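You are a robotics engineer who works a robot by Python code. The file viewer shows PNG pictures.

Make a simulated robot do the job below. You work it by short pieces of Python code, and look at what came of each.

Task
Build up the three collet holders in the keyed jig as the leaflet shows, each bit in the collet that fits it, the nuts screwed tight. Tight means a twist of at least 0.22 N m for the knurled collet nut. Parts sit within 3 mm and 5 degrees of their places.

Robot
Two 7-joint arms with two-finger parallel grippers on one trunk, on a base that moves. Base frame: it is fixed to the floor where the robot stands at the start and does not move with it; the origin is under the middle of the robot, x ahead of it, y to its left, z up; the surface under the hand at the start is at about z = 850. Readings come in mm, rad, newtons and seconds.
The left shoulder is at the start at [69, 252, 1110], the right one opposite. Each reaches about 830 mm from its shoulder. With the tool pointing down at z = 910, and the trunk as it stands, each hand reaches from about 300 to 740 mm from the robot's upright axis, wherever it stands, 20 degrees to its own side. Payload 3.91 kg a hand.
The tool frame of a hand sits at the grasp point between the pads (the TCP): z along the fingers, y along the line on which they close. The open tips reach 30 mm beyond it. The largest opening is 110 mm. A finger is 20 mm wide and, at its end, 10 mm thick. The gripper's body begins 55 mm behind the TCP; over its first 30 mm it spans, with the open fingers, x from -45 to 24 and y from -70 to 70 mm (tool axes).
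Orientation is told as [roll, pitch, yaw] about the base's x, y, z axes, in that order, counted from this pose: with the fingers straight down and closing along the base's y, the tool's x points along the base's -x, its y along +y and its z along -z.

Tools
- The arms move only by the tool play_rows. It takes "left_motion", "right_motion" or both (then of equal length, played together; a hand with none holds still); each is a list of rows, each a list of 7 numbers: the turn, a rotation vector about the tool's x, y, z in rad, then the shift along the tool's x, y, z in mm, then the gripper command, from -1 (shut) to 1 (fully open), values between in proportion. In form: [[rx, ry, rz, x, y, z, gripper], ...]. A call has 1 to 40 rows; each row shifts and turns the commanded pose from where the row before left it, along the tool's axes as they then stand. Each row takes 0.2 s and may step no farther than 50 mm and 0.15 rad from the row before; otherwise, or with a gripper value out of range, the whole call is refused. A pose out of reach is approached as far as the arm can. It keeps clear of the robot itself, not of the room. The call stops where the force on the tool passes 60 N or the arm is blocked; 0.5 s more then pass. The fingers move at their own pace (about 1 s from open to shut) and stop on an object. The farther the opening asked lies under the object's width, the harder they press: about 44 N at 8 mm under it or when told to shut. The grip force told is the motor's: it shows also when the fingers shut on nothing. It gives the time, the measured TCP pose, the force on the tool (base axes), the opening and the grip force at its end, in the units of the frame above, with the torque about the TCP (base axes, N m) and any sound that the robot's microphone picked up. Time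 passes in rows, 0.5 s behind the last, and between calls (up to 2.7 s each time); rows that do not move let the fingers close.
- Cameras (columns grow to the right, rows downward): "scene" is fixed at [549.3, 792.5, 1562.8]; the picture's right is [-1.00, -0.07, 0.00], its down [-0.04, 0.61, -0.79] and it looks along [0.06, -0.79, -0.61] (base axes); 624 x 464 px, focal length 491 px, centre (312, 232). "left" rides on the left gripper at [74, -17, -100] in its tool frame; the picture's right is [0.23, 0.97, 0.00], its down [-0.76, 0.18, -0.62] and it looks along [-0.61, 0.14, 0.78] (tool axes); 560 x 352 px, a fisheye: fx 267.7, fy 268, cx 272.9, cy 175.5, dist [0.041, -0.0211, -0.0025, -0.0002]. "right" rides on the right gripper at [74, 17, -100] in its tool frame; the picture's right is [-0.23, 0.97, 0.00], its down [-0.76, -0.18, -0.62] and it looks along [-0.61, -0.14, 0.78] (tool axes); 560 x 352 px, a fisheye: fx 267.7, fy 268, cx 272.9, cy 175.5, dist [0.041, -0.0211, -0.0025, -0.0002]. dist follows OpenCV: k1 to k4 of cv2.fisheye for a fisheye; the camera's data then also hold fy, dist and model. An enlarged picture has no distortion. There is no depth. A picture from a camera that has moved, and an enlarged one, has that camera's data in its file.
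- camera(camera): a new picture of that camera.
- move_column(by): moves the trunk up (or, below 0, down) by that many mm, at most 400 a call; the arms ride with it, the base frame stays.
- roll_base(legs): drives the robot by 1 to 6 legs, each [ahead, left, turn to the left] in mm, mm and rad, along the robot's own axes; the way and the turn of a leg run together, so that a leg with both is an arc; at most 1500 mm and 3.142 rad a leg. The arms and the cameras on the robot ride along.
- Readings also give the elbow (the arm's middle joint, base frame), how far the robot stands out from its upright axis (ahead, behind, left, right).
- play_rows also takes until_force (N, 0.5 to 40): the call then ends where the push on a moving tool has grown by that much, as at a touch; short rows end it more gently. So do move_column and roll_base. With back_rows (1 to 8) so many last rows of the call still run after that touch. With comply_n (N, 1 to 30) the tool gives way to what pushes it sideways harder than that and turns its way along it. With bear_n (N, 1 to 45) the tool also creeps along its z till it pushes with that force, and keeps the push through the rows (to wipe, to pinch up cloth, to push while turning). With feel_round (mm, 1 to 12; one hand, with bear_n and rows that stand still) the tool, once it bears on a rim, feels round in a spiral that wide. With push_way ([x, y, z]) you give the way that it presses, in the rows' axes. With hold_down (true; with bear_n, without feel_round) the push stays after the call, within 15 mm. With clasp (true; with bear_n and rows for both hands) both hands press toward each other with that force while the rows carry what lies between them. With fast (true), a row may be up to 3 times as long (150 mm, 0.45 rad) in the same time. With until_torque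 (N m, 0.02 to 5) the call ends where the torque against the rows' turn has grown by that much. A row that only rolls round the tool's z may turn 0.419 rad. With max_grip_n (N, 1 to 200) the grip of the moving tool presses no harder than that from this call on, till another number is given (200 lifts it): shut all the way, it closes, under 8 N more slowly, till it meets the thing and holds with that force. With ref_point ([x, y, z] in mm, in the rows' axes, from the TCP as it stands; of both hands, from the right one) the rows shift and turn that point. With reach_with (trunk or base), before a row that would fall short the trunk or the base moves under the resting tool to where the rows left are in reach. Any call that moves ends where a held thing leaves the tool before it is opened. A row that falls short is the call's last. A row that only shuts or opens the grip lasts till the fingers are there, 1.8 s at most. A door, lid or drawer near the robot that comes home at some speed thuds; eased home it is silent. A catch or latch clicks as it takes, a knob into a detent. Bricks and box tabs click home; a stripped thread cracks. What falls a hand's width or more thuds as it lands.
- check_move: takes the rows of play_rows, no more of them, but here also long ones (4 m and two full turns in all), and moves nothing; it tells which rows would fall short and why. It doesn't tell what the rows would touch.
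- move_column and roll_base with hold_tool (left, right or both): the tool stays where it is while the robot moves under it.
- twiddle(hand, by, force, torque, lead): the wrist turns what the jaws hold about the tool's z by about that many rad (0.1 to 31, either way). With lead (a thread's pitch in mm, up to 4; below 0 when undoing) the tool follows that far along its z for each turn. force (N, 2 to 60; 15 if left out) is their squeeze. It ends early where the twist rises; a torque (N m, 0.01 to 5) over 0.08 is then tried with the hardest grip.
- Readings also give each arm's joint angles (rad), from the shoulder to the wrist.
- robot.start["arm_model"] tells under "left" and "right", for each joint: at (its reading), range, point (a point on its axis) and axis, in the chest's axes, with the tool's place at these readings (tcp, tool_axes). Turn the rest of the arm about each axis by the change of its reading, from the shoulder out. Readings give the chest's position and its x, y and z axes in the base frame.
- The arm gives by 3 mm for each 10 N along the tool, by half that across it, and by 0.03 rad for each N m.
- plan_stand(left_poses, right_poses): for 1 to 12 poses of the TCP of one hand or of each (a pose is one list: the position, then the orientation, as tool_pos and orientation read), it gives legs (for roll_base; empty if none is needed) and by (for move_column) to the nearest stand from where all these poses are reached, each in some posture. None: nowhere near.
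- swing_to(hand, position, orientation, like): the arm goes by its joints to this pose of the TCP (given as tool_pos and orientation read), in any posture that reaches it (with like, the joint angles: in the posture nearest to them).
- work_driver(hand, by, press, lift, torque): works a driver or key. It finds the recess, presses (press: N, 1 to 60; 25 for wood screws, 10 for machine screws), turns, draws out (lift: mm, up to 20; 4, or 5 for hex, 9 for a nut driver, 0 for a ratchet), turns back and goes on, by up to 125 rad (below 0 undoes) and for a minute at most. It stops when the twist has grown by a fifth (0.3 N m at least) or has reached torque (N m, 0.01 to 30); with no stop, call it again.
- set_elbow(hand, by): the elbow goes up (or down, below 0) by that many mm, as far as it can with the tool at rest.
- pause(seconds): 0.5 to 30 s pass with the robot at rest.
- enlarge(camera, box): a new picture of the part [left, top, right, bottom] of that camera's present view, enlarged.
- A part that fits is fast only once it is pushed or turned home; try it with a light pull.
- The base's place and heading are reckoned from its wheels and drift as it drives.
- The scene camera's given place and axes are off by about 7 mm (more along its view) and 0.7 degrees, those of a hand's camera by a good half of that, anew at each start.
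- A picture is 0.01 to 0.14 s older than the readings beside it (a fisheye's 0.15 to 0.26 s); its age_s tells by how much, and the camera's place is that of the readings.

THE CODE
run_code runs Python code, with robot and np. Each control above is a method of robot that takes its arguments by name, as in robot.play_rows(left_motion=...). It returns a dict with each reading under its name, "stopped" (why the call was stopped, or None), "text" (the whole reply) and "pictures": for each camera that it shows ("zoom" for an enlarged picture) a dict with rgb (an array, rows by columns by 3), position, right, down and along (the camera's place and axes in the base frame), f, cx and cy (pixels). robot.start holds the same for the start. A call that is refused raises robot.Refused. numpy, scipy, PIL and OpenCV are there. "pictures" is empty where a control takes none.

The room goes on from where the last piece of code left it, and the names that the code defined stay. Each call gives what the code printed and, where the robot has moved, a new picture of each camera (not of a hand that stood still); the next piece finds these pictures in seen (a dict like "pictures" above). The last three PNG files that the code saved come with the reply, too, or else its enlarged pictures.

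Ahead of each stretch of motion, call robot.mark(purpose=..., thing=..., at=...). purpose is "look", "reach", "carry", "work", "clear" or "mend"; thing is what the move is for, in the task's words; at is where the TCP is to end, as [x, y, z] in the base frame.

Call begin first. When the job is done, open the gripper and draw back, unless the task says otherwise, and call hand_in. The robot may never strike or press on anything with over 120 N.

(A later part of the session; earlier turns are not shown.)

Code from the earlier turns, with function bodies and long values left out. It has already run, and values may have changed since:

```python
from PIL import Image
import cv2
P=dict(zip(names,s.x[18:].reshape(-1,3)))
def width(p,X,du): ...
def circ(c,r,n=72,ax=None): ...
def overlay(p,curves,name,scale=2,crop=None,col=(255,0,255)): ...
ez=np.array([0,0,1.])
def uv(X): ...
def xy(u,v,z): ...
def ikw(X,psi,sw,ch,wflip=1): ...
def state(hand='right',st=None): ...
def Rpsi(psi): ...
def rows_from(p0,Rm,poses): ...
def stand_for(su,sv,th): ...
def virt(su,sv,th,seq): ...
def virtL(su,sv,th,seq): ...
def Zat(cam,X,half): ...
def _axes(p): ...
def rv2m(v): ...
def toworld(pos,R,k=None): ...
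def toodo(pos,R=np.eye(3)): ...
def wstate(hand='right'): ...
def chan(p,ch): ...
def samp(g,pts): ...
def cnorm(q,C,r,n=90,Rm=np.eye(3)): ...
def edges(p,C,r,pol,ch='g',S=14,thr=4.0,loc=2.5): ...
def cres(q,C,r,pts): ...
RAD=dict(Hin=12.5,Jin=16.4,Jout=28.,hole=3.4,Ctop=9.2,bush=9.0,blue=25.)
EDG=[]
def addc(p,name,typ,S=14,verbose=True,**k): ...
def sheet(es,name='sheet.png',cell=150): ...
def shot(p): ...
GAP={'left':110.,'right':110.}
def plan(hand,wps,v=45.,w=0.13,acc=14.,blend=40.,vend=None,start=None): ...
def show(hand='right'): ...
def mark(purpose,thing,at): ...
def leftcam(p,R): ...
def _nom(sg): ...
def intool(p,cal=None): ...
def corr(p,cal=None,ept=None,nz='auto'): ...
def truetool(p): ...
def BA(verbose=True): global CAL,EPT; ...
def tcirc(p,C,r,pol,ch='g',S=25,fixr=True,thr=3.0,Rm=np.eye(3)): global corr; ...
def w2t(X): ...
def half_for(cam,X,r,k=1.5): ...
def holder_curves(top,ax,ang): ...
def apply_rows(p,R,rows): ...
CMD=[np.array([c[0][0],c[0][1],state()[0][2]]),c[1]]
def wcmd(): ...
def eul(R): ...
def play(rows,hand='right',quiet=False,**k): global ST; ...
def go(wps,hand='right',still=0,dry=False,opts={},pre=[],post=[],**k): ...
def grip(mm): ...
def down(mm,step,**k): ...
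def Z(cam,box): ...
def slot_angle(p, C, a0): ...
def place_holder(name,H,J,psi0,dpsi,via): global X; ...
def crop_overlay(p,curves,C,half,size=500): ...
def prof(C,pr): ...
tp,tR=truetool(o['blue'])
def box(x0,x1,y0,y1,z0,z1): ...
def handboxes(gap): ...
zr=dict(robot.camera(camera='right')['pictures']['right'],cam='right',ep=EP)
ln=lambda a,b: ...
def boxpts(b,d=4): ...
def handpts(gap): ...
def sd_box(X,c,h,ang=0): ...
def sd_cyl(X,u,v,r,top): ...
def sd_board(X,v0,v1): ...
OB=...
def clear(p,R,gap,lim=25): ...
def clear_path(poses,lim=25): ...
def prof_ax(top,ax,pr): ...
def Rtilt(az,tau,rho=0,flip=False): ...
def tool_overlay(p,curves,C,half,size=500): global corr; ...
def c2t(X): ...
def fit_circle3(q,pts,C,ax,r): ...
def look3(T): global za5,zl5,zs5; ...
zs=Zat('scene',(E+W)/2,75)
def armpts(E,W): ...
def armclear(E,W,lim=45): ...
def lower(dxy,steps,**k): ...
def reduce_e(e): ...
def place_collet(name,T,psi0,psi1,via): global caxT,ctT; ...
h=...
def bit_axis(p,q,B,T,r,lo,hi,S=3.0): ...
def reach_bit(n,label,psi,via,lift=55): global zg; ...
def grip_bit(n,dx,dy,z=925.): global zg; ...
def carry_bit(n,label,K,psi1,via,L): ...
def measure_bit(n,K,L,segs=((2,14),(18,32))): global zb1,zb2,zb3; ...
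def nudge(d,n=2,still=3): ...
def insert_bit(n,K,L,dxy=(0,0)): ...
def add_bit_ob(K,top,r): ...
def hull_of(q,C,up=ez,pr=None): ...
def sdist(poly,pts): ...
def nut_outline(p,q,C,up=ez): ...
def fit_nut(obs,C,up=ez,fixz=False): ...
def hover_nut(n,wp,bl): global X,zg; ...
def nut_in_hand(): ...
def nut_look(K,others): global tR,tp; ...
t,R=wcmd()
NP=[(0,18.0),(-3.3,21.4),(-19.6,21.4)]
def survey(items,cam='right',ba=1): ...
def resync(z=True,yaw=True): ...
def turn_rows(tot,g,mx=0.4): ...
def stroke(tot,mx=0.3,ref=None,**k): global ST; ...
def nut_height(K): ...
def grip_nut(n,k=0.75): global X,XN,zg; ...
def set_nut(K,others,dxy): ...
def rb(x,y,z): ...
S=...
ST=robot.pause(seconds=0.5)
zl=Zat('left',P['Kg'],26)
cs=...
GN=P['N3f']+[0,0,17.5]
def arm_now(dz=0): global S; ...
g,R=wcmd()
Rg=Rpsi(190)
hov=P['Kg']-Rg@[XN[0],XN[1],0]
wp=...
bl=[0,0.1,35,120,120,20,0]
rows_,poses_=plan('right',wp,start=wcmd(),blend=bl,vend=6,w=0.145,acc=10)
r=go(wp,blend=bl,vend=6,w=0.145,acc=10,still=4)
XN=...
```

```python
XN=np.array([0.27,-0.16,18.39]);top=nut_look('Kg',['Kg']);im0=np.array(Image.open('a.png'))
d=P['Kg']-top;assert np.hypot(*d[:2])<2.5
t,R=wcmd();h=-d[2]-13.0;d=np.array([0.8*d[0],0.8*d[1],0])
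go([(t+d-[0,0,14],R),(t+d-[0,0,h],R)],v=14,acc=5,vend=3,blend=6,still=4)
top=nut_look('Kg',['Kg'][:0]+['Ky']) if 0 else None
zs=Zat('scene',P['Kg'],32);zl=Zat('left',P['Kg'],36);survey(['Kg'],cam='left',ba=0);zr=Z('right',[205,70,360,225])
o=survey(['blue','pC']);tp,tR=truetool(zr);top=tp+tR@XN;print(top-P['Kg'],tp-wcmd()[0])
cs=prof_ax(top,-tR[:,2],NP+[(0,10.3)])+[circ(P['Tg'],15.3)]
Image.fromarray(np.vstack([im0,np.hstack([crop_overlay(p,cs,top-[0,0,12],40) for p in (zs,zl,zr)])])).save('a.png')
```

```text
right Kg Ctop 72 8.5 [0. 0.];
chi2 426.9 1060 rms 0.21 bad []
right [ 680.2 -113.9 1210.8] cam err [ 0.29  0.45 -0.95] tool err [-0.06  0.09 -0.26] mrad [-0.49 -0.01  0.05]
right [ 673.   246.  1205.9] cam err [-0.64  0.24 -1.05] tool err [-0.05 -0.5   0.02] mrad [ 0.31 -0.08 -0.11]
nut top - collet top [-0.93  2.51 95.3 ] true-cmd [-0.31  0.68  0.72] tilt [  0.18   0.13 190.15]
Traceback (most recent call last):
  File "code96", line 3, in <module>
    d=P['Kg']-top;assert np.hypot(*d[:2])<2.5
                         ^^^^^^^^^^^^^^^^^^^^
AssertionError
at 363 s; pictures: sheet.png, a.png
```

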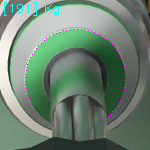

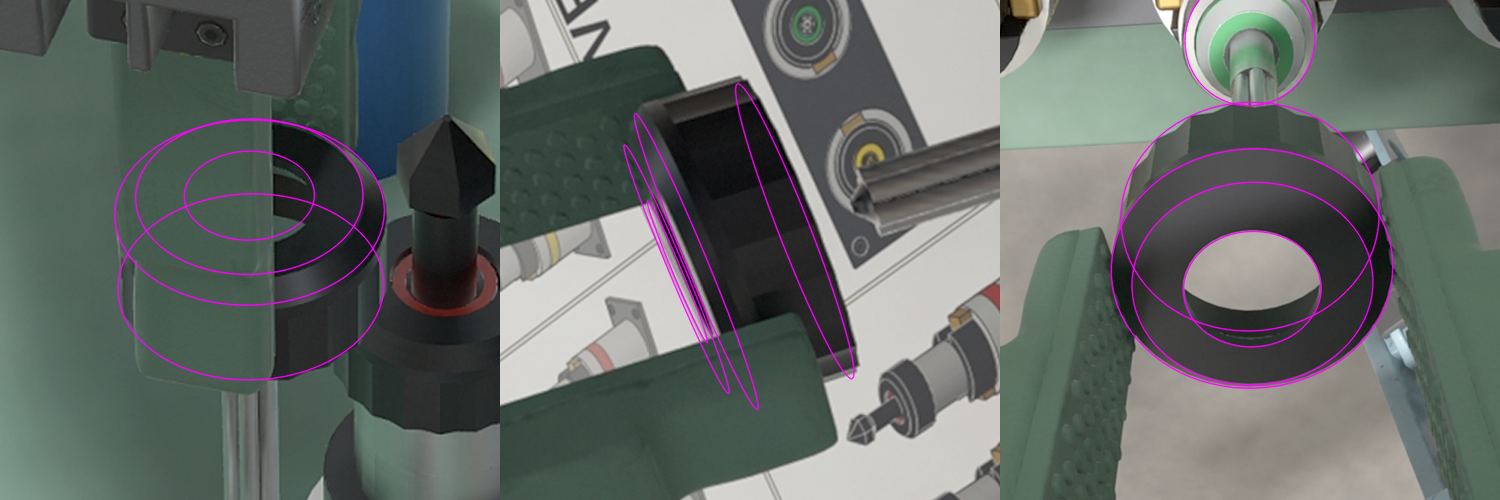

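```python
d=P['Kg']-top
t,R=wcmd();h=-d[2]-13.0;d=np.array([0.8*d[0],0.85*d[1],0])
go([(t+d-[0,0,14],R),(t+d-[0,0,h],R)],v=14,acc=5,vend=3,blend=6,still=4)
def nut_vs_holder(T):
    """offset of the held nut from the holder, by silhouettes in the fixed views and the hand view"""
    global top
    zs=Zat('scene',P[T]+[0,0,5],32);zl=Zat('left',P[T]+[0,0,5],36);survey(['Kg'],cam='left',ba=0)
    zr=Z('right',[195,40,365,215]);addc(zr,'J'+T[1],'Jout',S=25);survey(['Ky'])
    tp,tR=truetool(zr);top=tp+tR@XN;print('nut top - collet top',top-P['K'+T[1]],'true-cmd',tp-wcmd()[0])
    cs=prof_ax(top,-tR[:,2],NP+[(0,10.3)])+[circ(P[T],15.3),circ(P[T]-[0,0,39.7],23),circ(P['J'+T[1]],28)]
    Image.fromarray(np.hstack([crop_overlay(p,cs,top-[0,0,20],46) for p in (zs,zl,zr)])).save('a.png')
nut_vs_holder('Tg')
```

```text
t 365.6 stop None | pos [ 602.32  275.88 1025.7 ] uv [476.08 460.7 ] psi 190.1 tilt [0.23 0.  ] | F [-0.2, -0.2, -0.3] T [0.05, 0.01, 0.02] gap 41.9 43.7 
  q [1.714, 0.124, -1.59, 2.042, 1.496, -1.581, -0.791] elbow [ 715.  253. 1214.] chest [346.6, 165.7, 1243.7]
  >> left_mean force: [-0.07, 0.09, 0.2]
  >> right_mean force: [-0.32, -0.2, -1.02]
  >> right joints allow a turn about the tool's z of: [3.84, -2.094]
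  meas-cmd [-0.82 -0.03  2.  ] [ 0.23 -0.    0.01]
  err [-0.82 -0.04  2.  ] 14 rows
   right Jg Jout 56 7.4 [0. 2.];   right Ky Ctop 40 10.7 [5. 4.];
chi2 433.6 1075 rms 0.21 bad []
right [ 673.   246.  1205.9] cam err [-0.78  0.32 -1.  ] tool err [-0.19 -0.42  0.07] mrad [ 0.25 -0.22 -0.11]
right [ 673.3  243.4 1125.2] cam err [-0.86  0.4  -0.34] tool err [ 0.3  -0.16 -0.78] mrad [ 0.38 -0.02  0.21]
nut top - collet top [-0.82 -0.22 14.05] true-cmd [-0.71 -0.02  1.74]
at 366 s; pictures: scene, right, sheet.png, a.png
```

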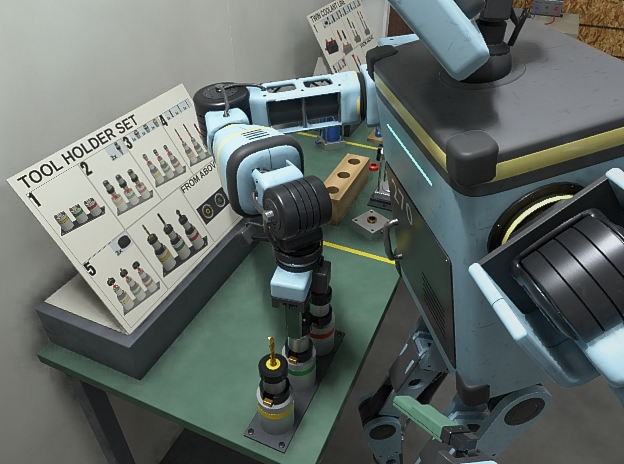

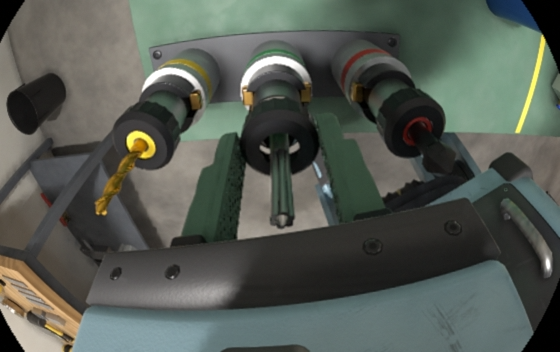

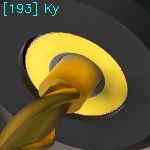

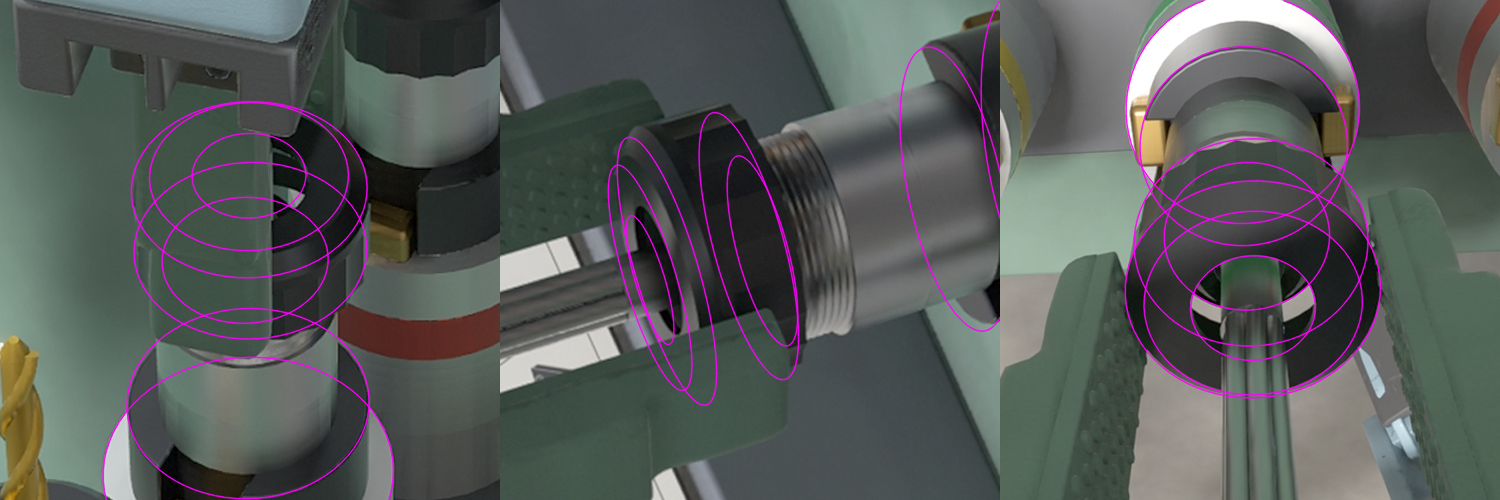

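```python
del EDG[193]
ch=(np.array(ST['chest position']),np.array(ST['chest axes']).T);S=toworld(ch[0]+ch[1]@[20,-252,0],np.eye(3))[0];ok=True
for sw in (-10,-20,-27,-33):
    r=ikw(toodo(P['Kg']+[0,0,20])[0],90,sw,ch,-1);E2=toworld(r[1],np.eye(3))[0];c=armclear(E2,P['Kg']+[0,0,210],80);print(sw,r[0],uv(E2),c);ok&=min(c.values(),default=99)>35
Rm=wcmd()[1]
play([[0,0,0,*map(float,Rm.T@np.array(d)),-1] for d in [(0.6,0.15,-0.4),(0,0,-0.9)]+[(0,0,-1.3)]*9],until_force=5)
def nut_vs_holder(T):
    global top
    zs=Zat('scene',P[T]+[0,0,5],32);zl=Zat('left',P[T]+[0,0,5],36)
    zr=Z('right',[195,40,365,215]);addc(zr,'J'+T[1],'Jout',S=25);BA(0)
    tp,tR=truetool(zr);top=tp+tR@XN;print('nut top - collet top',top-P['K'+T[1]],'true-cmd',tp-wcmd()[0])
    cs=prof_ax(top,-tR[:,2],NP+[(0,10.3)])+[circ(P[T]-[0,0,39.7],23),circ(P['J'+T[1]],28)]
    Image.fromarray(np.hstack([crop_overlay(p,cs if p is not zl else [],top-[0,0,20],46) for p in (zs,zl,zr)])).save('a.png')
nut_vs_holder('Tg')
if ok and abs(top[2]-P['Kg'][2]-7.5)<1.2:
    mark('work','collet nut',P['Kg']+[0,0,20])
    stroke(3.1,ref=(XN[0],0),bear_n=5,until_torque=0.3)
    nut_vs_holder('Tg');Image.fromarray(Zat('left',P['Kg']+[0,0,45],45)['rgb']).save('b.png')
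```

```text
-10 [ 1.59  0.12 -1.52  2.03  1.4  -1.68  0.93] [ 705.59  256.33 1175.01] {'board': 74}
-20 [ 1.45  0.11 -1.41  2.03  1.31 -1.83  0.9 ] [ 693.65  253.71 1132.17] {'board': 69, 'bitKg': 70}
-27 [ 1.35  0.09 -1.33  2.03  1.25 -1.93  0.86] [ 680.97  252.54 1103.67] {'board': 70, 'bitKg': 63, 'bitKr': 76}
-33 [ 1.26  0.07 -1.26  2.03  1.18 -2.02  0.83] [ 667.43  252.   1080.6 ] {'board': 70, 'bitKg': 59, 'bitKr': 66}
t 367.2 stop stopped in row 6 (right hand): the force on the tool changed by as much as was asked; the commanded pose now lies on the row's line, as far along as the tool got | pos [ 602.61  276.7  1020.2 ] uv [476.08 461.57] psi 190.1 tilt [0. 0.] | F [0.3, -1.0, 0.2] T [0.09, -0.01, -0.01] gap 41.9 44.1 
  q [1.705, 0.126, -1.6, 2.039, 1.48, -1.574, -0.794] elbow [ 710.  252. 1211.] chest [346.6, 165.5, 1243.7]
  >> right joints allow a turn about the tool's z of: [3.84, -2.094]
  >> stopped in row 6 (right hand): the force on the tool changed by as much as was asked; the commanded pose now lies on the row's line, as far along as the tool got
  meas-cmd [-0.92  0.52  0.  ] [ 0.   -0.    0.07]
   right Jg Jout 56 7.3 [-3.  4.];chi2 432.7 1084 rms 0.21 bad []
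right [ 673.3  243.4 1125.2] cam err [-0.69  0.34  0.31] tool err [ 0.46 -0.22 -0.13] mrad [ 0.1   0.21 -0.01]
right [ 674.4  244.1 1118.4] cam err [-0.74  1.06 -1.15] tool err [-0.18 -0.1   0.65] mrad [-0.1 -0.3 -0. ]
nut top - collet top [0.42 0.18 8.09] true-cmd [-0.28  0.27 -0.68]
t 370.2 stop None | pos [ 603.03  276.81 1019.1 ] uv [476.44 461.81] psi 12.6 tilt [-0.29  0.11] | F [0.3, -0.1, 5.4] T [-0.09, 0.01, 0.06] gap 41.9 43.7 
  q [1.524, 0.119, -1.456, 2.037, 1.375, -1.761, 2.274] elbow [ 701.  251. 1158.] chest [346.4, 165.5, 1243.8]
  >> right joints allow a turn about the tool's z of: [0.698, -5.236]
  meas-cmd [-1.25  0.8   0.  ] [-0.29  0.11  0.18]
  none Jg Jout
chi2 432.7 1084 rms 0.21 bad []
right [ 673.3  243.4 1125.2] cam err [-0.69  0.34  0.31] tool err [ 0.46 -0.22 -0.13] mrad [ 0.1   0.21 -0.01]
right [ 674.4  244.1 1118.4] cam err [-0.74  1.06 -1.15] tool err [-0.18 -0.1   0.65] mrad [-0.1 -0.3 -0. ]
nut top - collet top [-1.13 -0.79  7.01] true-cmd [-1.76 -0.35 -0.66]
at 370 s; pictures: scene, right, a.png, b.png
```

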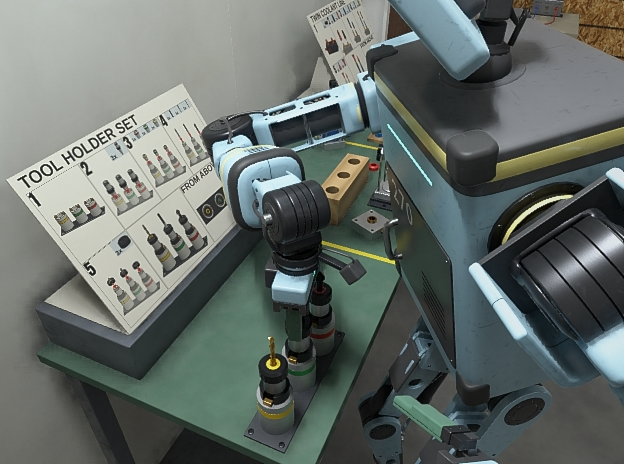

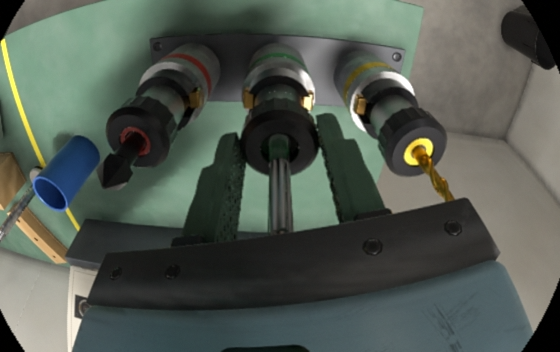

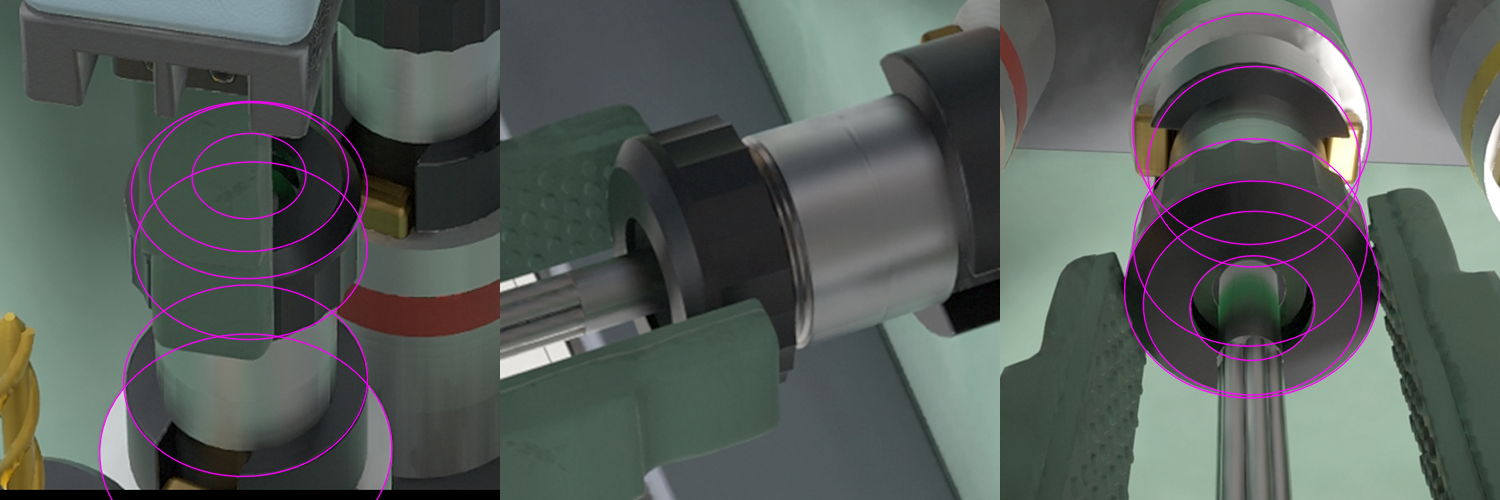

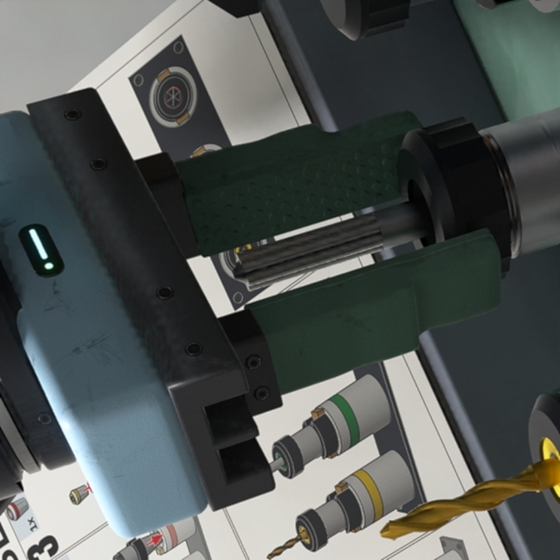

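```python
ST=robot.twiddle(hand='right',by=30,force=20,torque=0.4,lead=1.5);show();GAP['right']=ST['right_finger_gap']
resync();print(state()[0]-CMD[0])
nut_height('Kg')
```

```text
t 430.4 stop the twist at the wrist rose to the torque asked for | pos [ 603.24  275.01 1011.2 ] uv [477.24 460.18] psi 76.2 tilt [0.63 0.34] | F [-0.2, -0.1, 0.1] T [-0.01, 0.0, -0.01] gap 64.9 0.0 
  q [1.374, 0.106, -1.349, 2.037, 1.276, -1.892, 1.117] elbow [ 688.  247. 1111.] chest [346.6, 165.7, 1243.7]
  >> left_mean force: [0.18, -0.42, 0.21]
  >> right_mean force: [-0.23, 0.04, 0.06]
  >> fingers rolled: 21.817
  >> strokes: 9
[-1.05 -1.    0.  ]
at 430 s; pictures: scene, right, a.png
```

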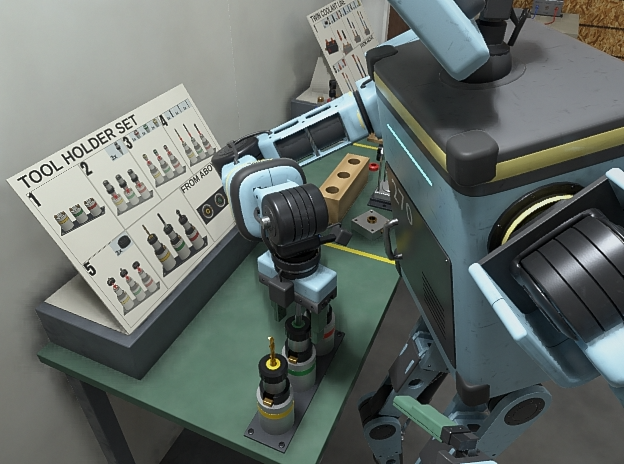

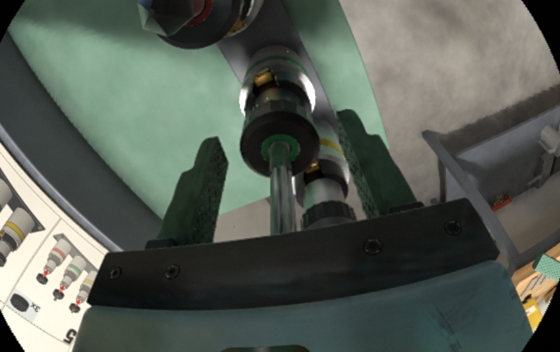

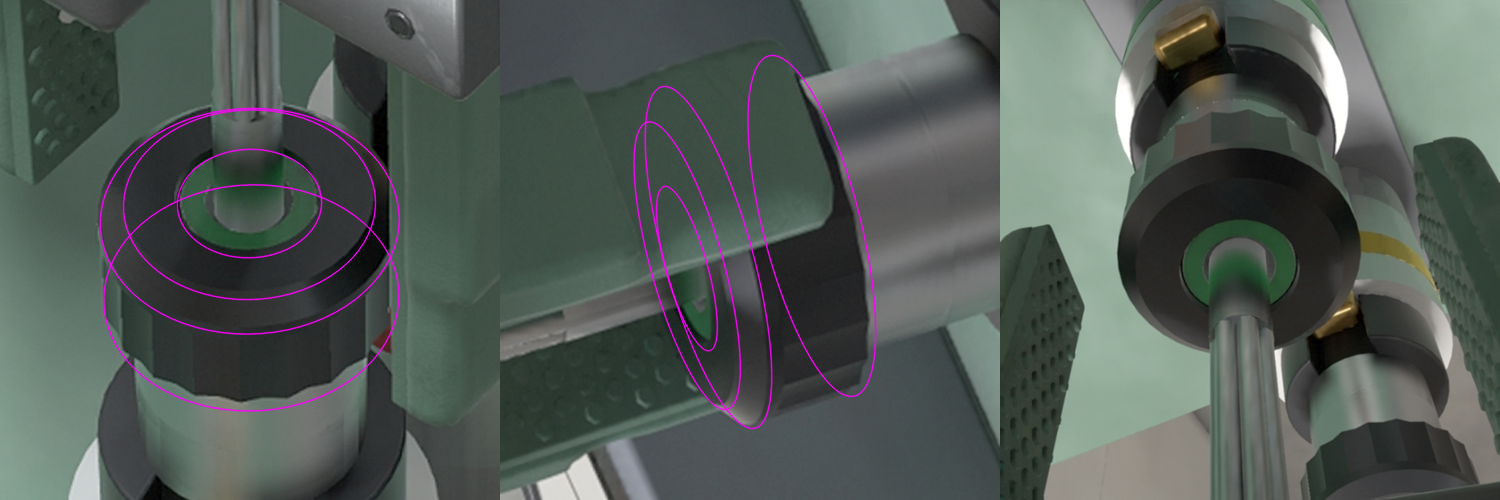

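```python
g,R=wcmd();end=xy(520,480,1200);mark('clear','collet nut',end)
go([(g+[0,0,115],R,65),(end,R,110)],v=35,acc=10,blend=[0,25,0],still=4)
zs=Zat('scene',P['Tg']-[0,0,15],85);zl=Z('left',[175,0,345,130]);zr=Z('right',[190,0,420,160])
cs=[]
for k,L,r_ in (('y',94.5,4),('g',100.7,5),('r',76.5,5.85)):
    J=P['J'+k];cs+=prof(J,[(0.3,23),(20.3,23)])+prof(J+[0,0,69.6],NP)+[circ(J+[0,0,34.2+L],1.0)]
overlay(zs,cs,'a.png');Image.fromarray(np.hstack([zl['rgb'],zr['rgb']])).save('b.png')
now=robot.camera(camera='scene')['pictures']['scene']['rgb'];st=robot.start['pictures']['scene']['rgb']
Image.fromarray(cv2.resize(np.hstack([st[80:300,225:420],now[80:300,225:420]]),None,fx=3.5,fy=3.5,interpolation=cv2.INTER_CUBIC)).save('c.png')
for k in 'ygr':
    p=Zat('scene',P['K'+k],22);e=edges(p,P['K'+k],9.9,-1,'s',S=12)
    print(k,e and (e['shift']*width(p,P['K'+k],1),e['n']))
p=Zat('scene',P['blue'],30);print('tube',edges(p,P['blue'],RAD['blue'],1)['shift'])
```

```text
t 433.3 stop None | pos [ 651.91  278.88 1201.1 ] uv [521.85 480.04] psi 76.2 tilt [0.63 0.23] | F [0.0, -0.3, -0.4] T [-0.02, -0.01, -0.04] gap 108.0 0.1 
  q [2.032, 0.166, -1.351, 1.824, 1.885, -1.749, 0.995] elbow [ 710.  237. 1326.] chest [346.6, 165.7, 1243.7]
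  >> left_mean force: [0.07, 0.3, 0.0]
  >> right_mean force: [0.04, 0.09, -0.18]
  >> right joints allow a turn about the tool's z of: [2.443, -4.014]
  meas-cmd [ 1.75 -0.59  1.1 ] [0.63 0.23 0.  ]
  err [ 1.75 -0.58  1.1 ] 14 rows
y (array([-0.69, -0.83]), 76)
g (array([ 0. , -0.6]), 72)
r (array([-1.28,  0.  ]), 54)
tube [2. 0.]
at 433 s; pictures: scene, right, a.png, b.png, c.png
```

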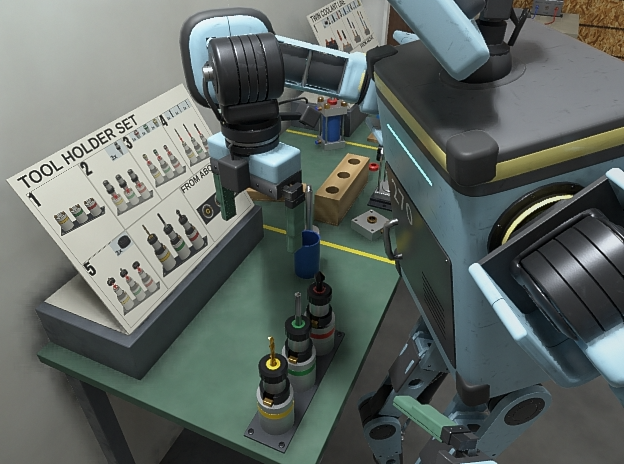

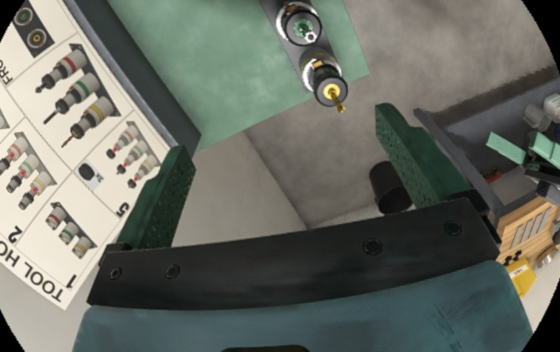

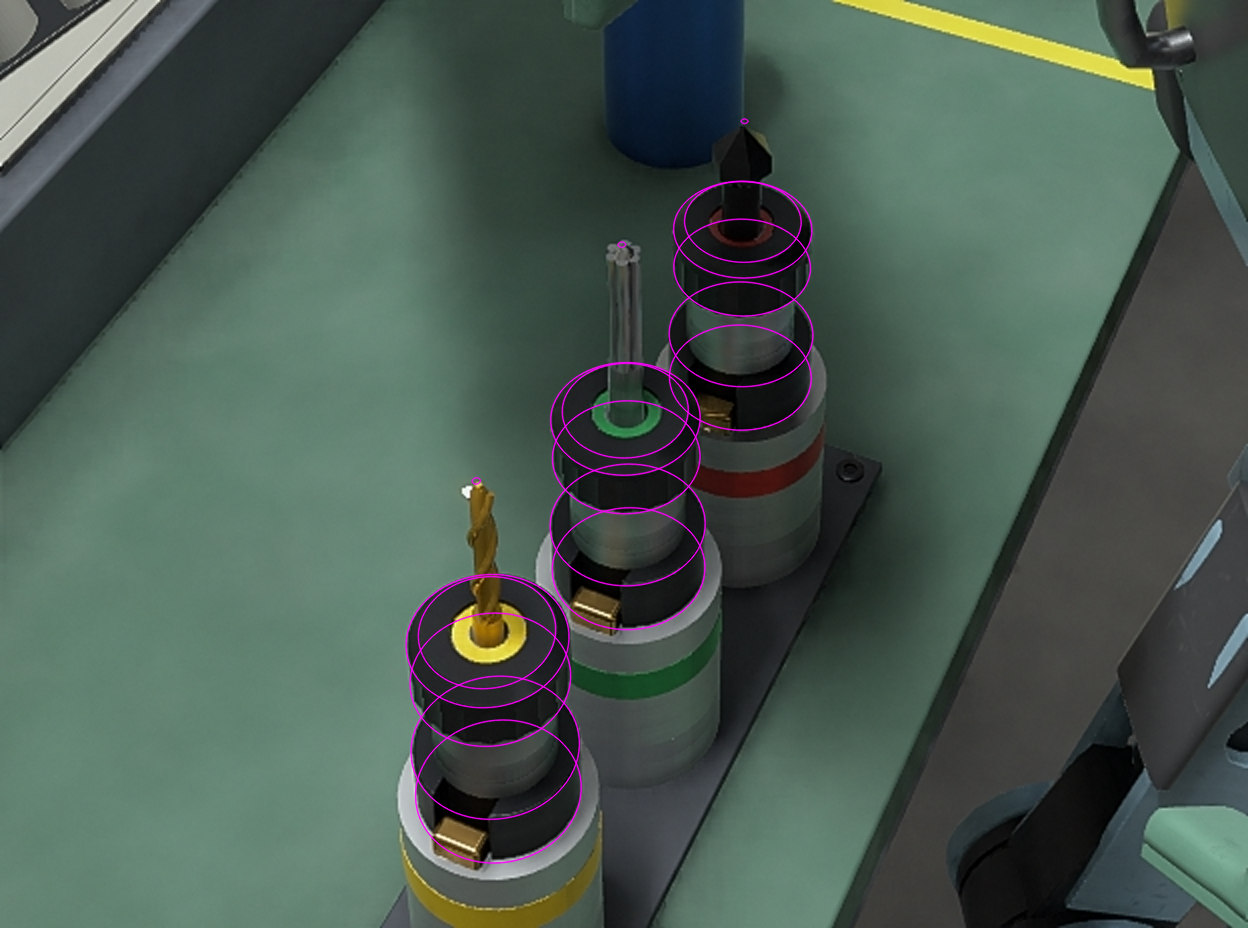

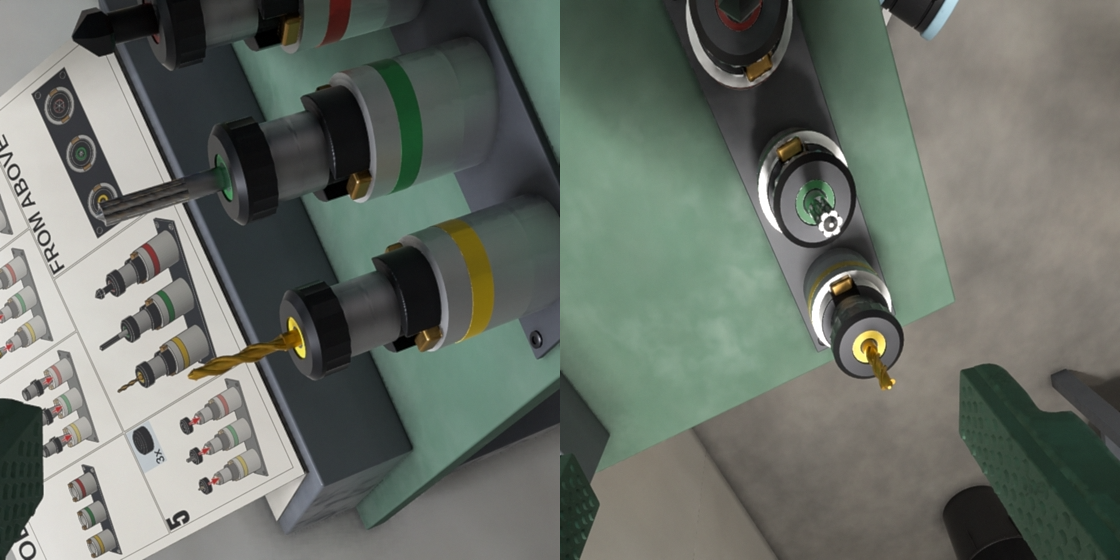

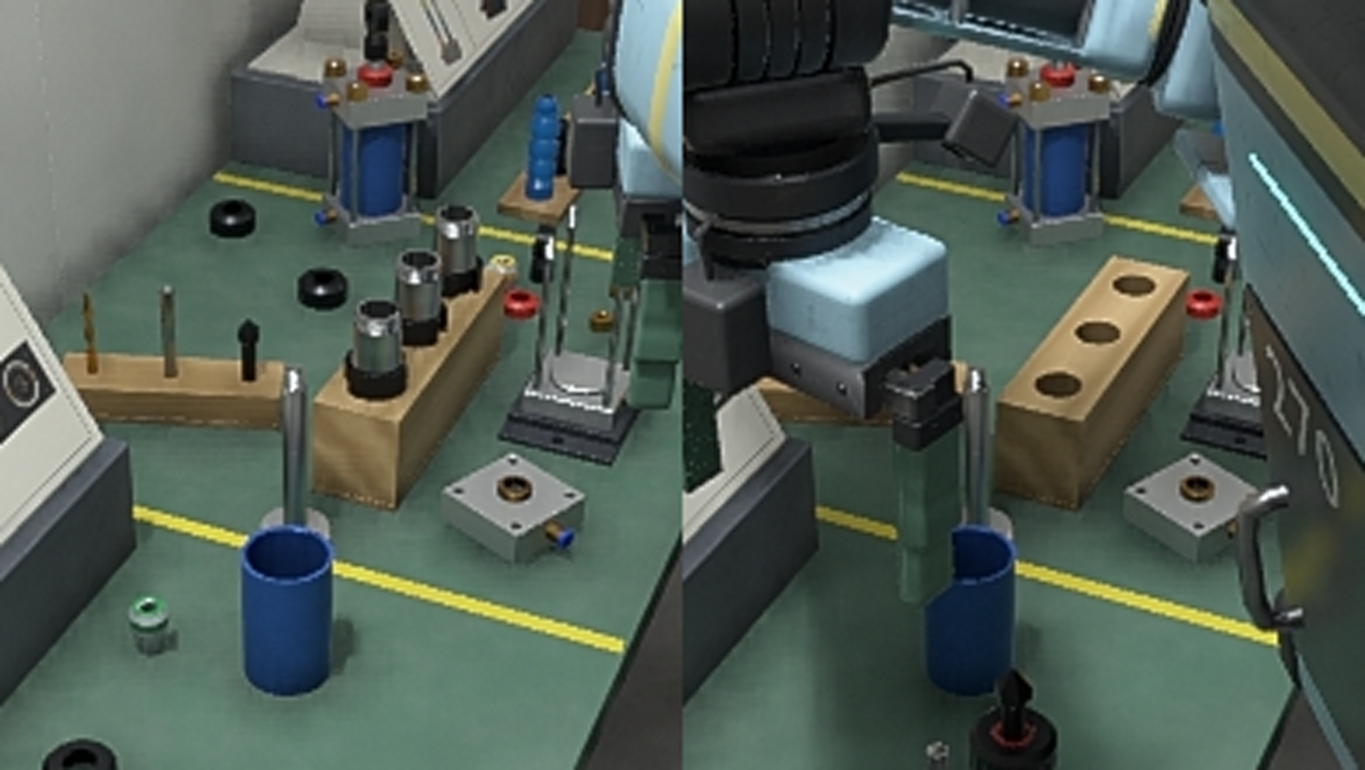

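Request:
hand_in()

```text
Handed in.
```

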